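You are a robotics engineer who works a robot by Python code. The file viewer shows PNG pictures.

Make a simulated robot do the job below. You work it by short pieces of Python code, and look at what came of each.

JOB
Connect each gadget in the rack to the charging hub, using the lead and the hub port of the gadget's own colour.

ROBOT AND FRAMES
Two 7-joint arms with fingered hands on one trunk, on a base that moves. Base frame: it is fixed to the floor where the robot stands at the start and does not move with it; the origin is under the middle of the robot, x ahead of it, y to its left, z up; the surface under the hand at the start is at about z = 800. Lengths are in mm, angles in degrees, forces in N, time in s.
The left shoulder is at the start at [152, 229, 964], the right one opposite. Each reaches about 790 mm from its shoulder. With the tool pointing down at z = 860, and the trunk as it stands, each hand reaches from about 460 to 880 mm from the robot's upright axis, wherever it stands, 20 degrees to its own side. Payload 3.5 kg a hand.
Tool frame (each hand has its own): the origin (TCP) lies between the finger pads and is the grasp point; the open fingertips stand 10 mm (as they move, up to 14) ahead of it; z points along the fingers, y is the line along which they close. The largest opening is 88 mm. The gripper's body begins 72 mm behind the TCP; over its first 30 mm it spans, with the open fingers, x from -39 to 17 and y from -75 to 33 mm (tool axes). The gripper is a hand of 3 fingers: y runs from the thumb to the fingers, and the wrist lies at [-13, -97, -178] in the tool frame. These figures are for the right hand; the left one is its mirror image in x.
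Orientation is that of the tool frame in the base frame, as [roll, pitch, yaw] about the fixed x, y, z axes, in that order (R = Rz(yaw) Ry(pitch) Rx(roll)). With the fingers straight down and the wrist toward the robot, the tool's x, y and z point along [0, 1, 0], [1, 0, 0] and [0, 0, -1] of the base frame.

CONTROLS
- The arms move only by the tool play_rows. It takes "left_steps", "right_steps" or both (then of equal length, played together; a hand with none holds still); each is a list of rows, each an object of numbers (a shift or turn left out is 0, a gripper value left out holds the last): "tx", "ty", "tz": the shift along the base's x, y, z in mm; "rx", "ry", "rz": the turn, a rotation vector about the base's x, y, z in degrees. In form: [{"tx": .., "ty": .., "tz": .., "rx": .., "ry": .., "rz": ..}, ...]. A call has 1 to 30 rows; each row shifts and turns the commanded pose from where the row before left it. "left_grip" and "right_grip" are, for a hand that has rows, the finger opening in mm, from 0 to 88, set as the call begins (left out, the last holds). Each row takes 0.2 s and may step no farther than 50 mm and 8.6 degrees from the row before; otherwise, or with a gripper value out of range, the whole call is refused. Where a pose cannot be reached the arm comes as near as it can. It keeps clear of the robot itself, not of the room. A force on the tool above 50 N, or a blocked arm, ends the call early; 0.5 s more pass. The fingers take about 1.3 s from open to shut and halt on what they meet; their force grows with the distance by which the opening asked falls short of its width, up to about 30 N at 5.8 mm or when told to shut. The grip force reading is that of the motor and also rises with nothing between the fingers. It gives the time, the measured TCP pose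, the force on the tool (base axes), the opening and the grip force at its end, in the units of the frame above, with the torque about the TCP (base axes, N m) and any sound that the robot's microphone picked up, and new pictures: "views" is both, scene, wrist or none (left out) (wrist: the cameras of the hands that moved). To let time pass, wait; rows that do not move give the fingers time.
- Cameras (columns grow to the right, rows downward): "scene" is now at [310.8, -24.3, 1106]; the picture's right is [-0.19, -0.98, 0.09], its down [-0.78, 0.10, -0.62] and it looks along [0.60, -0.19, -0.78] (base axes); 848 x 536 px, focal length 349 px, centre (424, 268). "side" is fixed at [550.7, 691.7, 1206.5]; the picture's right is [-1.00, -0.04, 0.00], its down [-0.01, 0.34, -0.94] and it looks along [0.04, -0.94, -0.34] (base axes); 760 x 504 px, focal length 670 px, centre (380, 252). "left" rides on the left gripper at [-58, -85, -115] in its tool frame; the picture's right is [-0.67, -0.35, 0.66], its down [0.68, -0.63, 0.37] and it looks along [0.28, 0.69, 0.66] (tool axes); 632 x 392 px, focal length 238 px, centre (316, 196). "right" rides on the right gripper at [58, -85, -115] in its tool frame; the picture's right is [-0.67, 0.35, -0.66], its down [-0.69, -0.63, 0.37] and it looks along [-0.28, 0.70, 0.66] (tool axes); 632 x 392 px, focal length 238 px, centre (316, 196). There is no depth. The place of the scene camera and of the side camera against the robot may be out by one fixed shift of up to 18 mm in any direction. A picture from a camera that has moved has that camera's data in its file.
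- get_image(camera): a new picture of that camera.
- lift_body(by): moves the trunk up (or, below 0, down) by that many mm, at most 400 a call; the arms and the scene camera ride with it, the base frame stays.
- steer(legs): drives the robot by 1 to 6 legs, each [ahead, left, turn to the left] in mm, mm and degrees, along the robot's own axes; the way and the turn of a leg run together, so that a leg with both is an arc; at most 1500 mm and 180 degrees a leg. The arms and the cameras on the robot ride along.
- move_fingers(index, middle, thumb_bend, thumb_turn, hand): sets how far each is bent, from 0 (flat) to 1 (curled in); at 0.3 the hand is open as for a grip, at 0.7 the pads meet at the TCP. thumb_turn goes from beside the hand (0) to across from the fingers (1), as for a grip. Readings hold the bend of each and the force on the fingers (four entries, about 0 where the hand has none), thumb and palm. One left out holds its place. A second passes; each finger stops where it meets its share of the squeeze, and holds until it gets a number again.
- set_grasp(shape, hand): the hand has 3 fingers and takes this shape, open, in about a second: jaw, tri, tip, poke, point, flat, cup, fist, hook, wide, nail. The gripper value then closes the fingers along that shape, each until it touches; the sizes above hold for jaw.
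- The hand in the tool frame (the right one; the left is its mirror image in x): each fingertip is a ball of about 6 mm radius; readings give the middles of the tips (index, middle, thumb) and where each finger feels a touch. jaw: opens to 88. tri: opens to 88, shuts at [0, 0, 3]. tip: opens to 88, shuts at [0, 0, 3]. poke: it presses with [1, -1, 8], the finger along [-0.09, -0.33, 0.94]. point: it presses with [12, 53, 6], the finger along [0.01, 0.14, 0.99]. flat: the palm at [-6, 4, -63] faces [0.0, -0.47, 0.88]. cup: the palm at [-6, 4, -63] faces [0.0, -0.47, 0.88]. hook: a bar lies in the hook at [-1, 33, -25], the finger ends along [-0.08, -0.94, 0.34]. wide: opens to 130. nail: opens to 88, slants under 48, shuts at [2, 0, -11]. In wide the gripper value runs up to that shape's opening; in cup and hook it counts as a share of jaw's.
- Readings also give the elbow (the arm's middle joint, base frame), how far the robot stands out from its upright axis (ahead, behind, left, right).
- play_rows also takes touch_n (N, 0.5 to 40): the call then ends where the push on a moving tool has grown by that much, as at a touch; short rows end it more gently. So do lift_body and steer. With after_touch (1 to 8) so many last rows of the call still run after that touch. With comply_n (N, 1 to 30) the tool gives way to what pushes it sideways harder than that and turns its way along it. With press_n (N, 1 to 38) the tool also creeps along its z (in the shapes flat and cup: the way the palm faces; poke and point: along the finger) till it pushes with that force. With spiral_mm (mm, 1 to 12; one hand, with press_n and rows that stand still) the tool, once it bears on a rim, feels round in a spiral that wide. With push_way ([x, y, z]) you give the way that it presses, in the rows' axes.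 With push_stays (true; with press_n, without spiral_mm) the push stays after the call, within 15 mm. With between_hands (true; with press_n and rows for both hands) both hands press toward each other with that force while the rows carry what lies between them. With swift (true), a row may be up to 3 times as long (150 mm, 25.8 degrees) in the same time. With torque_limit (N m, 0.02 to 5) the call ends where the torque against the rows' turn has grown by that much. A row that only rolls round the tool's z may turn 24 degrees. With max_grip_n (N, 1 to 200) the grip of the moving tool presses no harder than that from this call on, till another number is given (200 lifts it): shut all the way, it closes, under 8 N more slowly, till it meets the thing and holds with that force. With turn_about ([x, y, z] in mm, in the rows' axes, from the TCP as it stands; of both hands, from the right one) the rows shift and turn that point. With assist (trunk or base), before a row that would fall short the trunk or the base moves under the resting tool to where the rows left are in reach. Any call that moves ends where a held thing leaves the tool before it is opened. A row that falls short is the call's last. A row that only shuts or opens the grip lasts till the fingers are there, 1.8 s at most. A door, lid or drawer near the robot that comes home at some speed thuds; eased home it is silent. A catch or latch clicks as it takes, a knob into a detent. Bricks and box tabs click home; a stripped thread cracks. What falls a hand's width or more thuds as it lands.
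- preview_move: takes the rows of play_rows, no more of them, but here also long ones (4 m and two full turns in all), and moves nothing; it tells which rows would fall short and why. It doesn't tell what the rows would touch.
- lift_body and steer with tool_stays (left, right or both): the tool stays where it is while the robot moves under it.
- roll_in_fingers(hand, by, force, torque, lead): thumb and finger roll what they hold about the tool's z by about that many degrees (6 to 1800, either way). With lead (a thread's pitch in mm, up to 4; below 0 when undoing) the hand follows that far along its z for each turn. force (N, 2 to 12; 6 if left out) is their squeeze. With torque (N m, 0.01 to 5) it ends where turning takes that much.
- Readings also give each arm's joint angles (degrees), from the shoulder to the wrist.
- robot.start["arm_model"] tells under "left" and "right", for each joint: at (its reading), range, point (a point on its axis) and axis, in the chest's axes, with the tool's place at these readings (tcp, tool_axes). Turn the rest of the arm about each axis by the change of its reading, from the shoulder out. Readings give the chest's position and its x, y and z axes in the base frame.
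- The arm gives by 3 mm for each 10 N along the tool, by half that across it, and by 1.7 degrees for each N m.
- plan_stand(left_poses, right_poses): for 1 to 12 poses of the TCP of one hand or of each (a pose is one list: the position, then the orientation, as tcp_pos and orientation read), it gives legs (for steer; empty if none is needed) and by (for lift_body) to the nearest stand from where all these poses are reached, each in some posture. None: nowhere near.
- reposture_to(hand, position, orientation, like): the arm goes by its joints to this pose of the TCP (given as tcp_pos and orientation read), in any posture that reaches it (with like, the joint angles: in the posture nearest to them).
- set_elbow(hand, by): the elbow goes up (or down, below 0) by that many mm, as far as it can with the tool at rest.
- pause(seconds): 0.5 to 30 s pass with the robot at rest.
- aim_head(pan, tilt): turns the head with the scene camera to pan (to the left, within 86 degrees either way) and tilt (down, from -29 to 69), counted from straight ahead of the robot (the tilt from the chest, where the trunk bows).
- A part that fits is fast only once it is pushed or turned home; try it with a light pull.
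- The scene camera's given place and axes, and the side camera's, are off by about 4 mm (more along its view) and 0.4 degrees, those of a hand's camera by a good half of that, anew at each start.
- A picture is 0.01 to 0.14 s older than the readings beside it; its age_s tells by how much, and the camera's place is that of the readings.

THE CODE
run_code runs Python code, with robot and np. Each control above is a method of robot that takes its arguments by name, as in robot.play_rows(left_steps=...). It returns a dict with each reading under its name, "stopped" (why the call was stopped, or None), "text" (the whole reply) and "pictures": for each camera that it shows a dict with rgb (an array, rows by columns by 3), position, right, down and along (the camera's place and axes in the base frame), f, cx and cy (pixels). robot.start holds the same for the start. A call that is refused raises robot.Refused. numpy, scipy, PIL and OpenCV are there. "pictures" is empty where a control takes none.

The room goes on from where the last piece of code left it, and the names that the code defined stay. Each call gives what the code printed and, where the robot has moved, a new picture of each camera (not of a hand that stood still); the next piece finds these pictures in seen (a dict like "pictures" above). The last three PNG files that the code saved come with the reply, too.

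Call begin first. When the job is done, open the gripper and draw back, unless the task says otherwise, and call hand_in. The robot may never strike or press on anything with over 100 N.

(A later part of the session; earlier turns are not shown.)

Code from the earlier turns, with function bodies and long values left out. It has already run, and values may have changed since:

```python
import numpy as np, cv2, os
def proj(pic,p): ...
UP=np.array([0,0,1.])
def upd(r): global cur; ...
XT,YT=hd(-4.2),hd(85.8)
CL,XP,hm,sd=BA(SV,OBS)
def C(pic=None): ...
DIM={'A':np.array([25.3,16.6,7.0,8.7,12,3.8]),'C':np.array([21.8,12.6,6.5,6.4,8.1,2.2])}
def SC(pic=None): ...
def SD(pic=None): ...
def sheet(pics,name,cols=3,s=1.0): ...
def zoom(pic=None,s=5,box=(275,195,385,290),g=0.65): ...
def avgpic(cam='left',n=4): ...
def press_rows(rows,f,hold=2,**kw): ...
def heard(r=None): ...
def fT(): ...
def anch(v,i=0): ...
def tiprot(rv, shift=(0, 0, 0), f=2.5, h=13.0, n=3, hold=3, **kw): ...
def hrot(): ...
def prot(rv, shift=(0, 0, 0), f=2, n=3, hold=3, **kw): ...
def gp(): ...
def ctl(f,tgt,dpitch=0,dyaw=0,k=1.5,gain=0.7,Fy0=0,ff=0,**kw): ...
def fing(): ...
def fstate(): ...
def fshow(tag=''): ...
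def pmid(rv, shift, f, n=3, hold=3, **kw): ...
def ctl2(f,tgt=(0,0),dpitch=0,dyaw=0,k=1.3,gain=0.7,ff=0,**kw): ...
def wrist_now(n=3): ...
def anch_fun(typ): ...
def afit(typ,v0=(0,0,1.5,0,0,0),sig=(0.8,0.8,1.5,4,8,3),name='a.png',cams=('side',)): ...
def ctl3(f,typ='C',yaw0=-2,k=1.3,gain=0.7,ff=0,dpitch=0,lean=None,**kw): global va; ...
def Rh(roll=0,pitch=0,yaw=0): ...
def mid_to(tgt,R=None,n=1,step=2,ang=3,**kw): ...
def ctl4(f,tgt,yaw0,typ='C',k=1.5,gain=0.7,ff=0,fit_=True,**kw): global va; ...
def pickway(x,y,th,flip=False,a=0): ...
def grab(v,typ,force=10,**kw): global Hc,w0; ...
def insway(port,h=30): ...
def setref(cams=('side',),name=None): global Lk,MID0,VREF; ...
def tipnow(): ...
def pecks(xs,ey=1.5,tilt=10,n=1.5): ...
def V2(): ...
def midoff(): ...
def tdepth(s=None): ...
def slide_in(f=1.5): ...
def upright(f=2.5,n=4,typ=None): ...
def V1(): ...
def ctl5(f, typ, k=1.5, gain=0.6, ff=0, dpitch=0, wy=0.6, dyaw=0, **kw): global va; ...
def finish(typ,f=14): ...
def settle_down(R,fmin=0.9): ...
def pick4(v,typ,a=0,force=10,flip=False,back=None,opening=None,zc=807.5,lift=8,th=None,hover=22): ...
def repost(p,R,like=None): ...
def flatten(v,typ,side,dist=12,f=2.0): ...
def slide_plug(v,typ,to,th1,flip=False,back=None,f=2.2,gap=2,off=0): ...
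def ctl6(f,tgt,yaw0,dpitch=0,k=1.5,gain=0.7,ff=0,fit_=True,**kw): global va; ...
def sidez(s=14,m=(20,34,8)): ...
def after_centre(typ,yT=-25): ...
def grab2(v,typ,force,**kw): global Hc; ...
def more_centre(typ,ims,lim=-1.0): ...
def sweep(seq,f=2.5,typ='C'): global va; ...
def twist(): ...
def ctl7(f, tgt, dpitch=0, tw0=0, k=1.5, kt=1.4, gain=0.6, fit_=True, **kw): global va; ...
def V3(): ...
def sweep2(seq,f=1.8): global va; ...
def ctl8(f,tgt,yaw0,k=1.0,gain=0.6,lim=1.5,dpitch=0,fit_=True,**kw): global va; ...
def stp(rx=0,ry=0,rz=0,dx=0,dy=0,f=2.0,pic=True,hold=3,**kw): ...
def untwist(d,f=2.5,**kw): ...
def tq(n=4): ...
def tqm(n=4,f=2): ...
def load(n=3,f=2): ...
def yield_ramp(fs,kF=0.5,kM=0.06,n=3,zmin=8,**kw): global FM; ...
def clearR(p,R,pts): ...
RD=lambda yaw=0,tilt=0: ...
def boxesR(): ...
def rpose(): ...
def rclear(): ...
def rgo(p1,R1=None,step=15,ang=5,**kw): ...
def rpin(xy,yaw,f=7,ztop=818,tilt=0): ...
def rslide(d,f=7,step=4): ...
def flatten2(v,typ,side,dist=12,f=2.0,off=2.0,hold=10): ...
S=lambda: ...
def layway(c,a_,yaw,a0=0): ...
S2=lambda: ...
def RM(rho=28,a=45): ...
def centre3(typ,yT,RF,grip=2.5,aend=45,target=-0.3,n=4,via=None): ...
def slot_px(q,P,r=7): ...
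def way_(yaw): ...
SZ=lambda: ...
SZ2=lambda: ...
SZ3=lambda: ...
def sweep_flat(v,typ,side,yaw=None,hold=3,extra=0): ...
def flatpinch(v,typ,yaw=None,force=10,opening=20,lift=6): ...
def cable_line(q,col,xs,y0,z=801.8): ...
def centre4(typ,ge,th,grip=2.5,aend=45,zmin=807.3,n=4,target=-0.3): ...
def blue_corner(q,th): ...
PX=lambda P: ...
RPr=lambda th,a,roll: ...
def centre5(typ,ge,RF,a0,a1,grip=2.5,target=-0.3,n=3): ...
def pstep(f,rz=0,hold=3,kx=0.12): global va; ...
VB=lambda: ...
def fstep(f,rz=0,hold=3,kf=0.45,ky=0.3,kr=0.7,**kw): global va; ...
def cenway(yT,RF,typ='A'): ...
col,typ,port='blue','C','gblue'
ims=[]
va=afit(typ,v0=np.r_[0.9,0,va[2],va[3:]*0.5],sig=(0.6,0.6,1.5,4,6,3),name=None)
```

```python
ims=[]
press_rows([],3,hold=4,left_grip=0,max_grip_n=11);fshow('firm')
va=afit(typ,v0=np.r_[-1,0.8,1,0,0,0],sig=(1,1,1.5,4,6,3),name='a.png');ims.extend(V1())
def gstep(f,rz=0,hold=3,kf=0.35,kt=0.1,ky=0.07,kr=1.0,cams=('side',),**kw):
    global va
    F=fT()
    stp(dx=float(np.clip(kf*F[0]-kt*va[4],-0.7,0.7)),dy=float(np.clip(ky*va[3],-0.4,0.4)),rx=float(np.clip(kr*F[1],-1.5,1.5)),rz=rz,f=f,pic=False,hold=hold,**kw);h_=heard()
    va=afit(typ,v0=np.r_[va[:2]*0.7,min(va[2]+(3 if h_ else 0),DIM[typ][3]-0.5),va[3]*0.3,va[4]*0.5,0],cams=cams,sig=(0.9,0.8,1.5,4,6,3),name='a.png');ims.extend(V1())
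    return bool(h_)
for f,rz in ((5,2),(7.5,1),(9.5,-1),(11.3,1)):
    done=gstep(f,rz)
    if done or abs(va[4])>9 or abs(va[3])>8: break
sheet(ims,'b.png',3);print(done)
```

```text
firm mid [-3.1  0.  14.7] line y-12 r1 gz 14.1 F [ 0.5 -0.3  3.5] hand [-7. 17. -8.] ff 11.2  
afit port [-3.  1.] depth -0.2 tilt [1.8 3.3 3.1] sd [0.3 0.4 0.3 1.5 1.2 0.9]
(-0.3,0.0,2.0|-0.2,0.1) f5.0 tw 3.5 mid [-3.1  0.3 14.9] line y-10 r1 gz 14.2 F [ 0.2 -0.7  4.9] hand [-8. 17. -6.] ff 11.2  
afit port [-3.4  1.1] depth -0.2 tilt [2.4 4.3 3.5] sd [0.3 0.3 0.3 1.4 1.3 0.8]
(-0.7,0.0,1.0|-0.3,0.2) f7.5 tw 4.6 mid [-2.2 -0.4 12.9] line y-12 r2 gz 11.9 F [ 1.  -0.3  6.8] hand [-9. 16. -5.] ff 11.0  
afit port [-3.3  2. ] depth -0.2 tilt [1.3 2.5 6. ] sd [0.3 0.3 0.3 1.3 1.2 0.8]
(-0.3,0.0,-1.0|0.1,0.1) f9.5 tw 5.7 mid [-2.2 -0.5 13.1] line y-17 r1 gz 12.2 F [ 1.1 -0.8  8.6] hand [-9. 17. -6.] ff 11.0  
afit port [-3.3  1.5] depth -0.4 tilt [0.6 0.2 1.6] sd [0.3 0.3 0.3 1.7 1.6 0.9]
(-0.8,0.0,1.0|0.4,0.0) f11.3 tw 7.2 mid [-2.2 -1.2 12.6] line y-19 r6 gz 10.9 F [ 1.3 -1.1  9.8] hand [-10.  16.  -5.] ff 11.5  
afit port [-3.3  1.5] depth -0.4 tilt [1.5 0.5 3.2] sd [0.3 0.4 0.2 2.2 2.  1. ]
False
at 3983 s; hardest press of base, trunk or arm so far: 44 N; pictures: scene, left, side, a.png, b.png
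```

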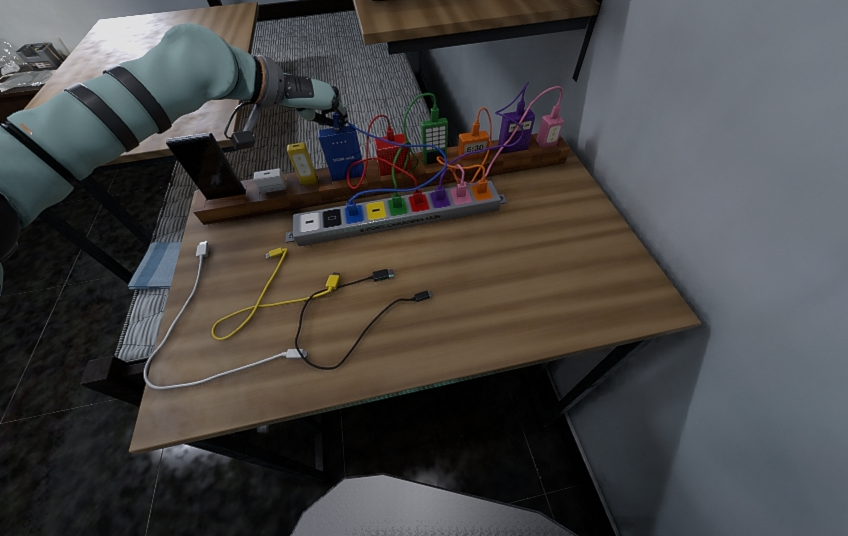

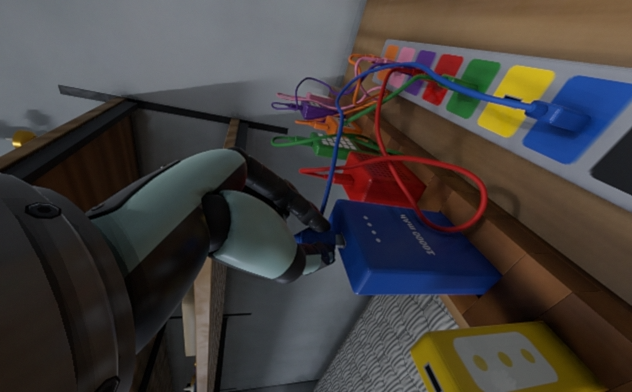

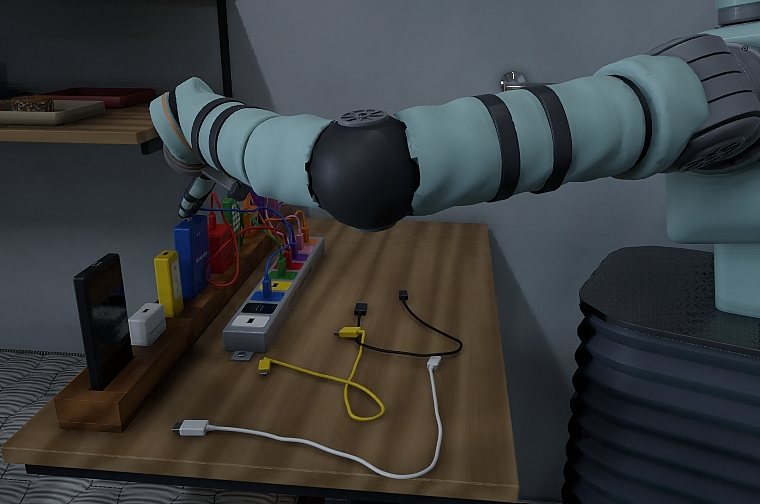

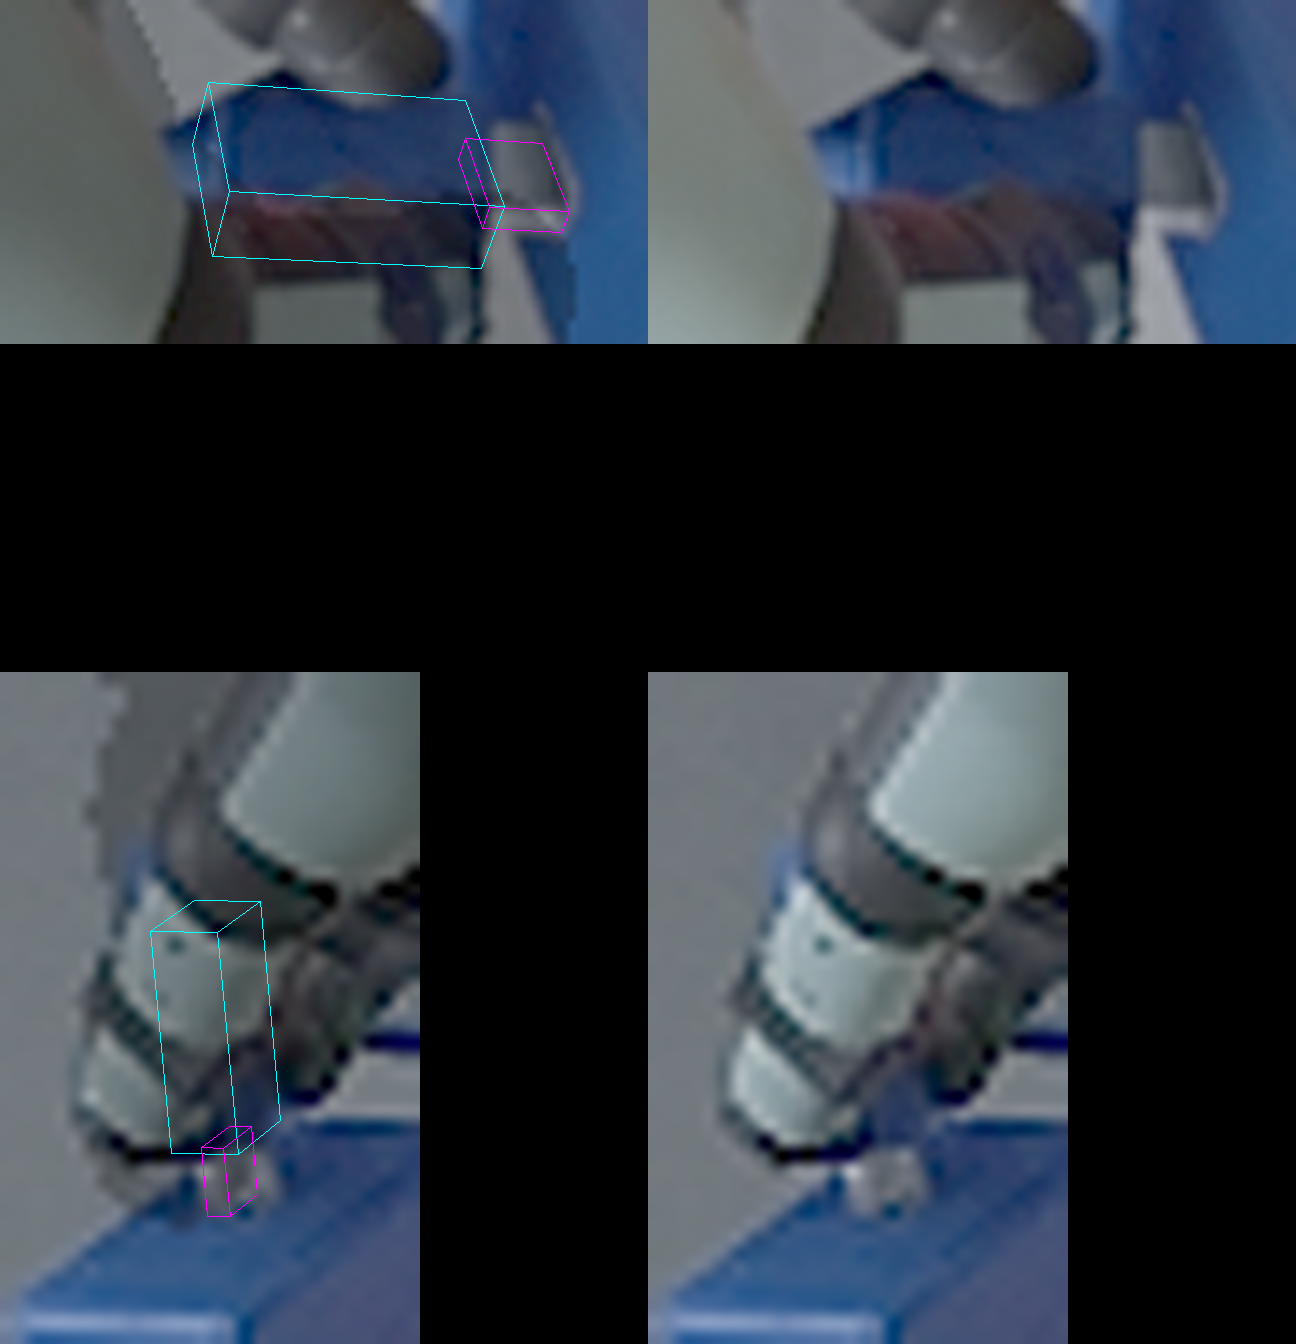

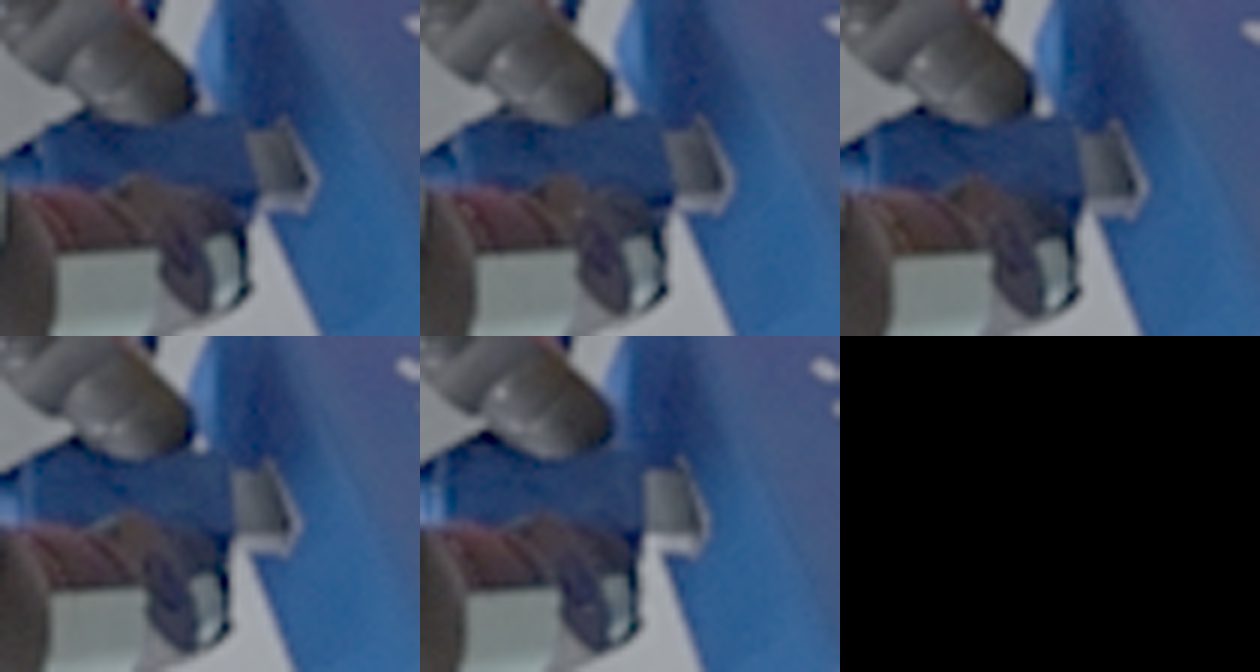

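```python
ims=[]
stp(f=4,rz=4,dx=0.4,pic=False,left_grip=0,max_grip_n=7.5);ims.extend(V1())
for i in range(3):
    s=fstate();F=fT()
    stp(f=2.3,rz=float(np.clip(-0.6*s['yaw'],-4,4.5)),dx=float(np.clip(0.3*F[0],-0.5,0.5)),rx=float(np.clip(F[1],-1,1)),pic=False);ims.extend(V1())
    print(cur['left_fingertips'][0],cur['left_fingertips'][2],cur['left_touch'])
va=afit(typ,v0=np.r_[-2.5,0.8,1,0,0,-3],sig=(1,1,1.5,4,6,5),name='a.png')
sheet(ims,'b.png',4)
```

```text
(0.0,0.0,4.0|0.4,0.0) f4.0 tw 3.7 mid [-0.2 -0.4 12.9] line y-5 r-1 gz 11.7 F [ 0.6 -0.7  4.8] hand [-11.  16.  -1.] ff 8.2  
(-0.7,0.0,3.2|0.2,0.0) f2.3 tw 3.4 mid [ 0.2  1.  13.9] line y-3 r-2 gz 12.5 F [ 0.6 -0.7  2.8] hand [-12.  16.   2.] ff 8.0  
[0.0, 11.1, 3.5] [3.4, -8.1, 1.9] [[1.2, 8.9, 2.4], None, [3.6, -5.4, 3.2]]
(-0.7,0.0,1.6|0.2,0.0) f2.3 tw 2.0 mid [-0.8  1.8 14.1] line y2 r-7 gz 13.4 F [0.3 0.1 2.4] hand [-13.  16.   3.] ff 8.2  
[0.0, 11.1, 3.5] [2.0, -9.4, 2.5] [[0.0, 7.8, 3.2], None, [2.1, -4.6, 2.8]]
(0.1,0.0,-1.1|0.1,0.0) f2.3 tw 2.0 mid [-0.6  1.8 14.1] line y1 r-7 gz 13.5 F [ 0.5 -0.2  2.4] hand [-12.  16.   2.] ff 8.1  
[0.0, 11.1, 3.5] [2.0, -9.4, 2.5] [[0.2, 7.4, 2.8], None, [1.8, -4.6, 3.4]]
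afit port [-1.8  2.5] depth -0.5 tilt [2.9 7.4 9.2] sd [0.3 0.3 0.2 1.2 1.2 0.8]
at 3988 s; hardest press of base, trunk or arm so far: 44 N; pictures: scene, left, side, a.png, b.png
```

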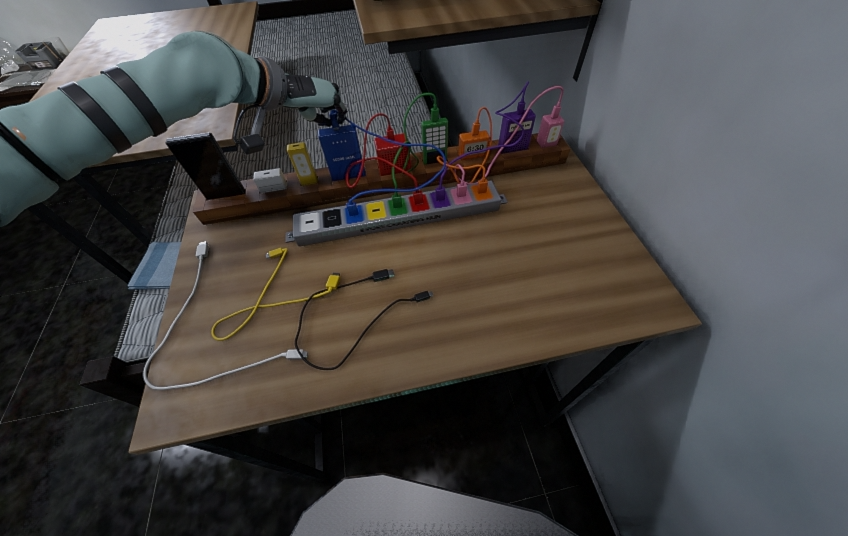

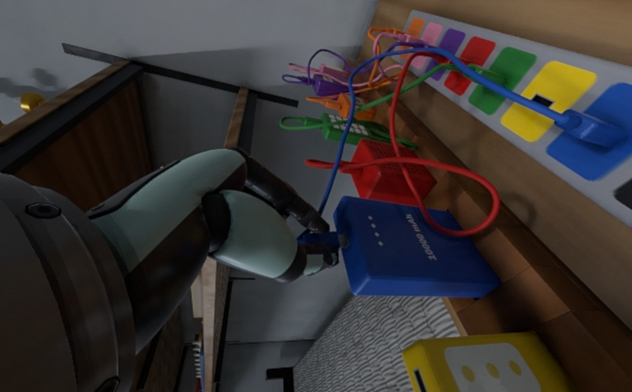

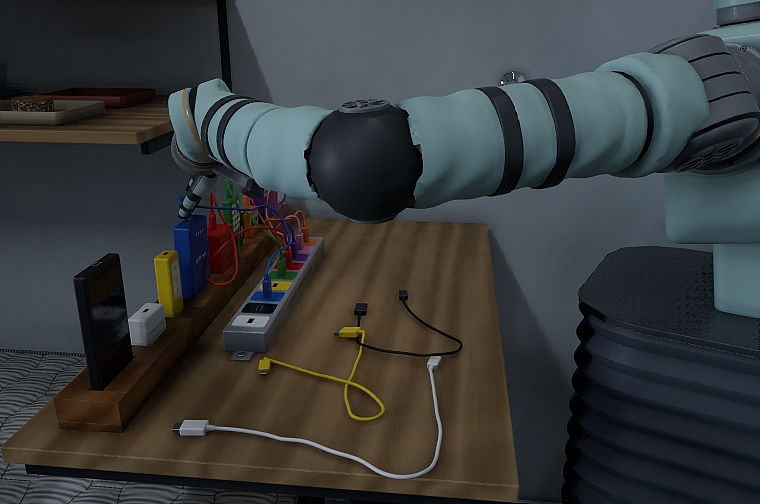

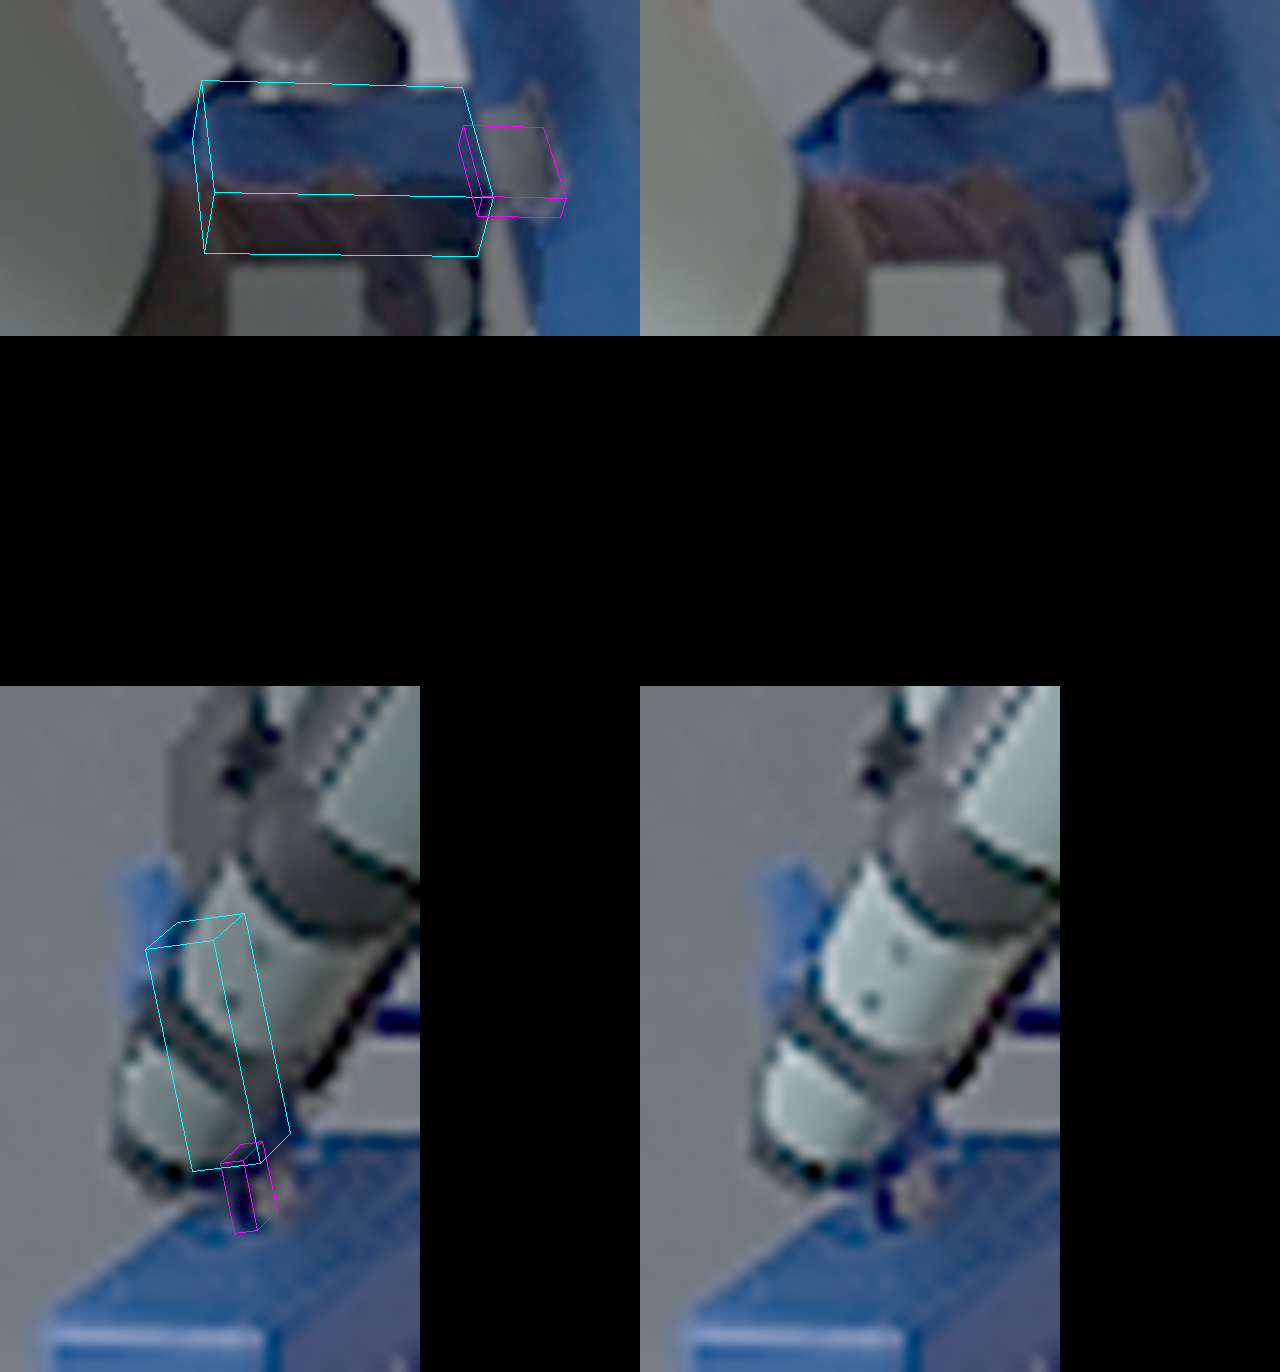

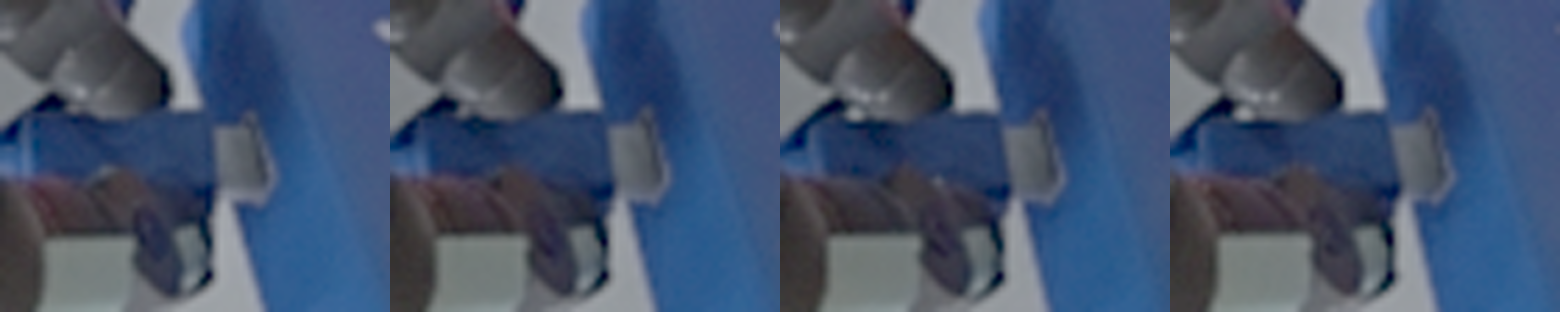

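```python
def views3(s=(12,16,20)):
    q=C(avgpic(n=3));s_=SD(avgpic('side',3));sc=SC(avgpic('scene',3));out=[]
    for p,k,(a,b,c,d) in ((q,s[0],(42,20,12,20)),(s_,s[1],(15,27,13,4)),(sc,s[2],(12,20,12,5))):
        u,v_=proj(p,XP[port]);box=(int(u)-a,int(v_)-b,int(u)+c,int(v_)+d);im=zoom(p,k,box,0.5).copy()
        for dx,dy in ((0,0),):
            P=[(np.array(proj(p,XP[port]+XT*(va[0]+dx)+YT*(va[1]+dy)+UP*h))-box[:2])*k for h in (0,40)]
            for t in np.linspace(0,1,9): cv2.circle(im,tuple(np.round(P[0]*(1-t)+P[1]*t).astype(int)),1,(0,255,0),-1)
        out.append(im)
    return out
ims=views3()
for i in range(2):
    s=fstate();F=fT()
    stp(f=2.5,dx=-1.0,rx=float(np.clip(F[1],-1,1)),pic=False)
va=afit(typ,v0=np.r_[-2.8,1,1,0,2,0],sig=(1,1,1.5,4,6,2),name='a.png');ims+=views3()
sheet(ims,'b.png',3)
```

```text
(-0.2,0.0,0.0|-1.0,0.0) f2.5 tw 2.0 mid [-0.7  1.4 14.1] line y1 r-7 gz 13.4 F [0.3 1.2 2.5] hand [-12.  16.   2.] ff 7.8  
(1.0,0.0,0.0|-1.0,0.0) f2.5 tw 2.0 mid [-1.5  0.7 13.5] line y1 r-6 gz 12.9 F [0.9 1.2 2.9] hand [-12.  16.   3.] ff 7.5  
afit port [-2.5  2.3] depth -0.6 tilt [2.6 4.7 1.3] sd [0.4 0.4 0.2 1.3 1.3 1.7]
at 3990 s; hardest press of base, trunk or arm so far: 44 N; pictures: scene, side, a.png, b.png
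```

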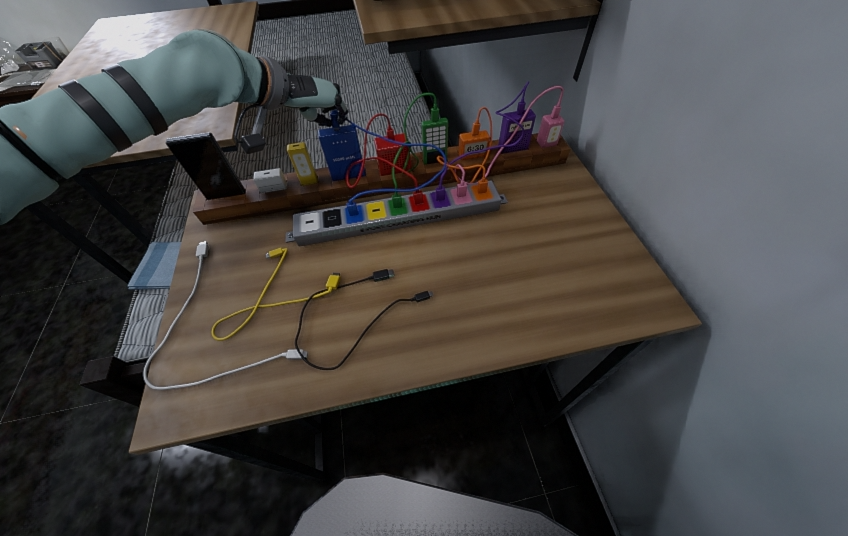

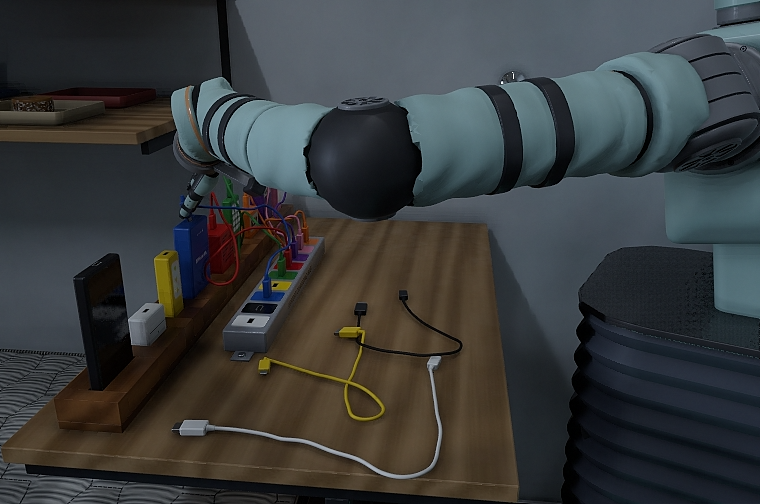

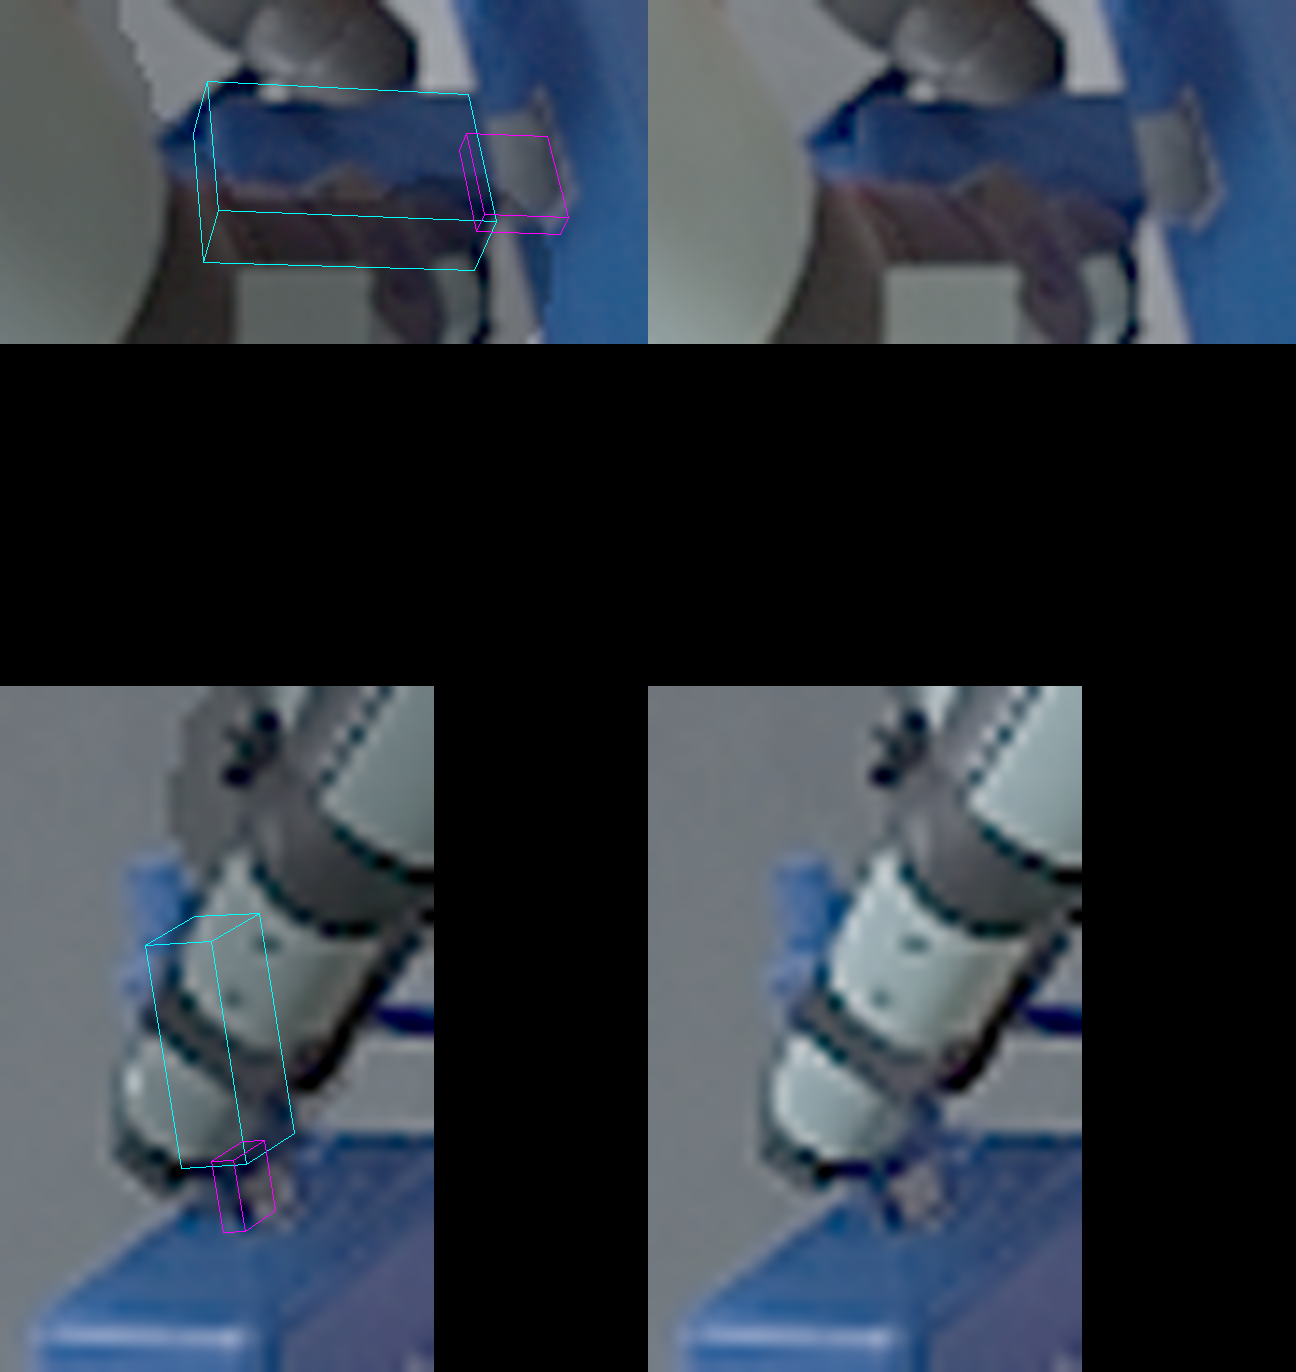

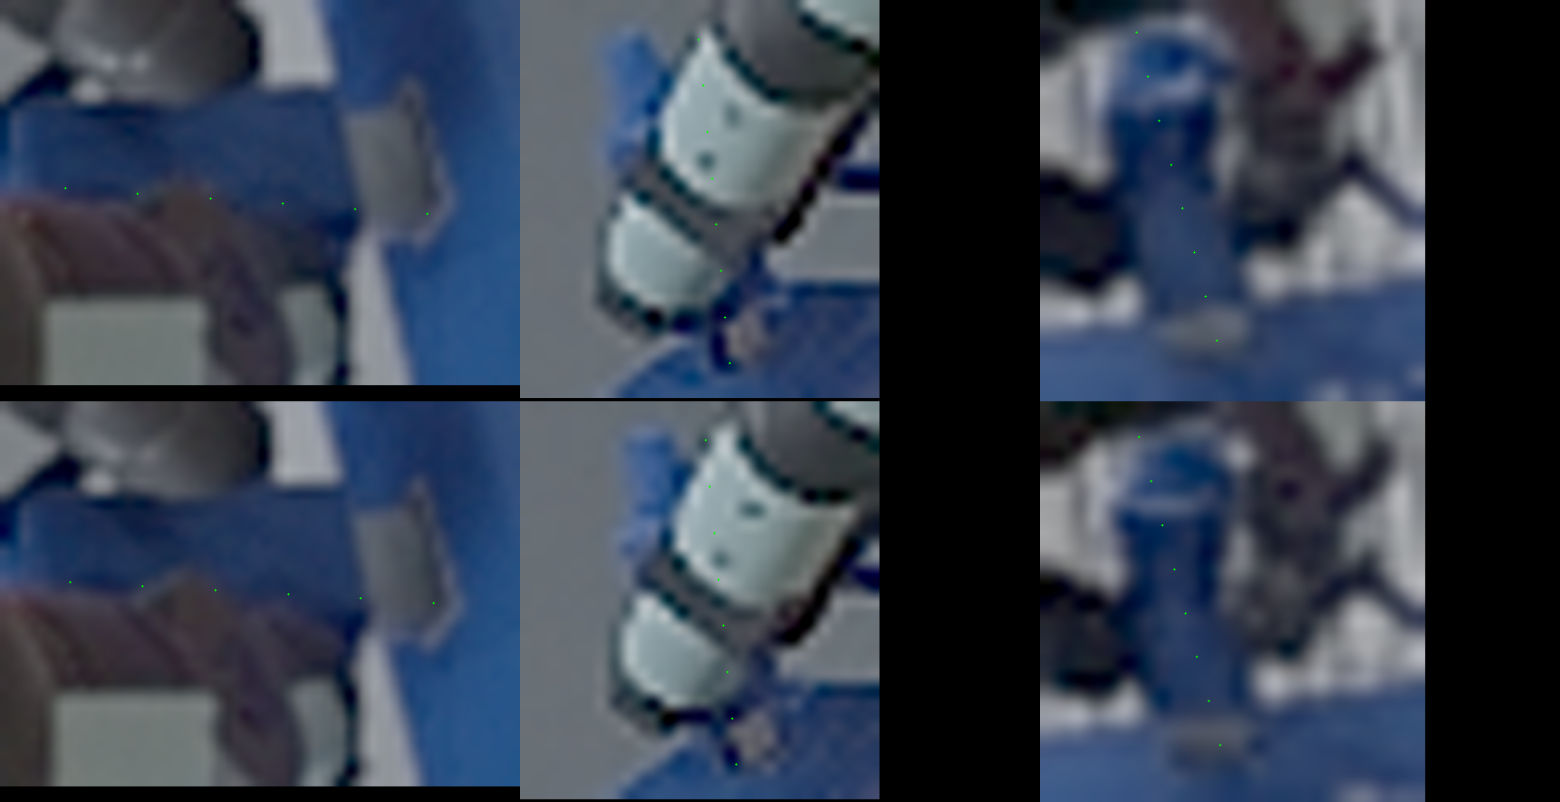

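```python
ims=[]
for i in range(3):
    F=fT();stp(f=3.8,dx=-1.0,dy=0.7,rx=float(np.clip(F[1]-0.6,-1,1)),pic=False)
    if i: ims+=views3()
sheet(ims,'b.png',3)
```

```text
(0.6,0.0,0.0|-1.0,0.7) f3.8 tw 2.0 mid [-3.   1.3 13.5] line y1 r-6 gz 12.9 F [ 0.5 -0.   3.2] hand [-11.  16.   3.] ff 8.2  
(-0.6,0.0,0.0|-1.0,0.7) f3.8 tw 2.0 mid [-4.6  1.3 12.5] line y1 r-6 gz 11.8 F [ 0.9 -0.7  4. ] hand [-12.  16.   3.] ff 8.3  
(-1.0,0.0,0.0|-1.0,0.7) f3.8 tw 2.0 mid [-5.7  2.  13.1] line y1 r-7 gz 12.5 F [ 0.5 -1.1  3.1] hand [-13.  16.   2.] ff 8.7
at 3994 s; hardest press of base, trunk or arm so far: 44 N; pictures: scene, left, side, b.png
```

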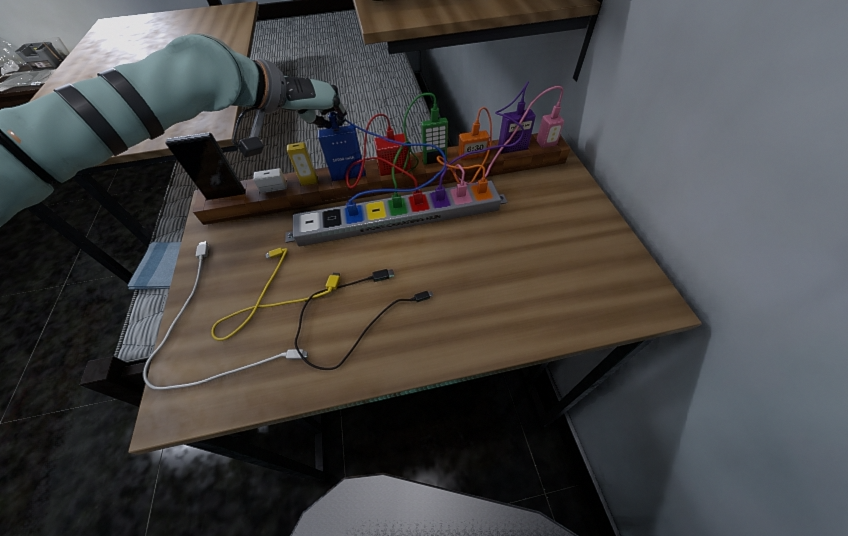

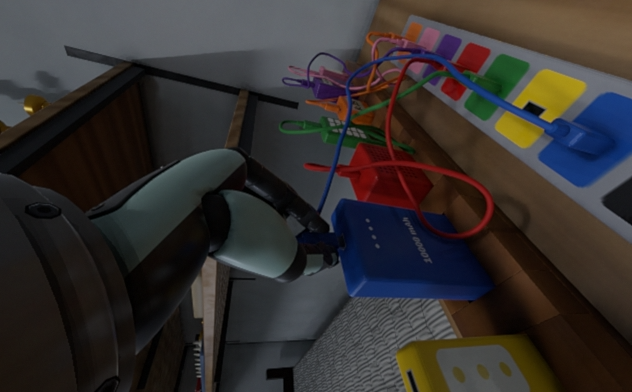

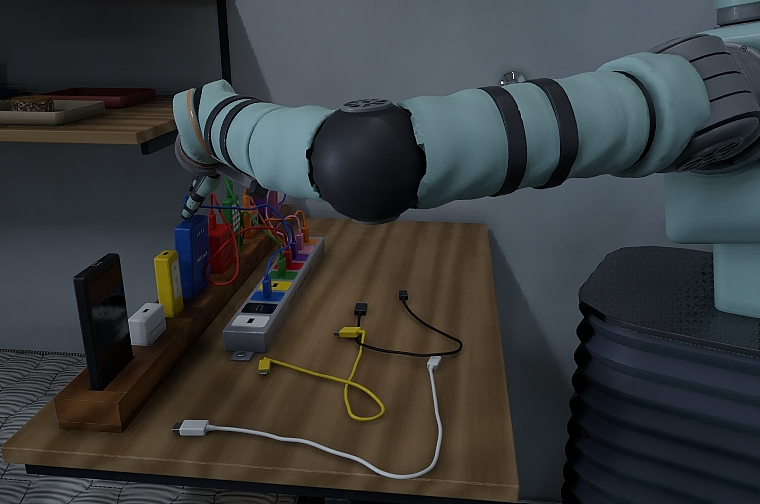

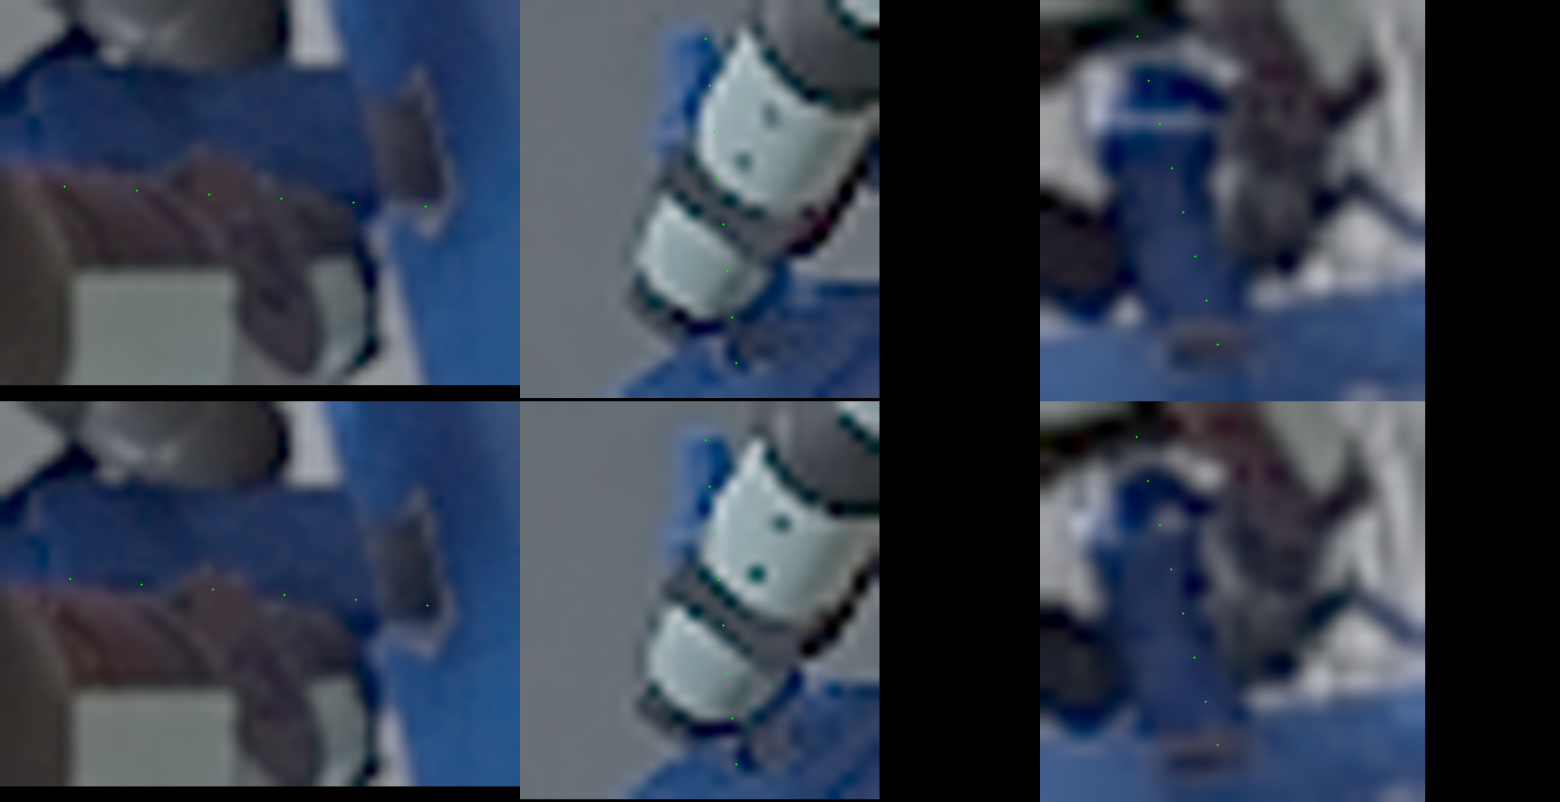

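```python
ims=[];va[:2]=(-3.3,0.8)
press_rows([],3.5,hold=4,left_grip=0,max_grip_n=10);fshow('firm')
for f in (5.5,7.5,9.5):
    done=ctl6(f,(-5.8,1.6),1,fit_=False,k=1.0,gain=0.5);ims.pop();ims+=views3()
    if done or abs(fstate()['yaw'])>10: break
sheet(ims,'b.png',3);print(done,cur['left_fingertips'])
```

```text
firm mid [-5.7  2.2 12.9] line y1 r-7 gz 12.2 F [ 0.8 -0.8  3.6] hand [-13.  16.   2.] ff 11.1  
f5.5 mid [-5.9  1.3 13.9] line y1 r-4 gz 12.5 F [ 0.5 -0.6  5.4] hand [-13.  16.   2.] ff 11.3  
f7.5 mid [-5.1  1.6 12.4] line y-4 r-5 gz 11.1 F [ 0.4 -0.   6.6] hand [-14.  16.   3.] ff 11.7  
f9.5 mid [-5.8  2.2 10.7] line y-1 r-6 gz 9.4 F [ 0.4 -0.8  8. ] hand [-14.  15.   5.] ff 12.4  
False [[0.0, 11.1, 3.5], [6.8, -1.5, -49.1], [3.7, -7.7, 2.5]]
at 3999 s; hardest press of base, trunk or arm so far: 44 N; pictures: scene, left, side, b.png
```

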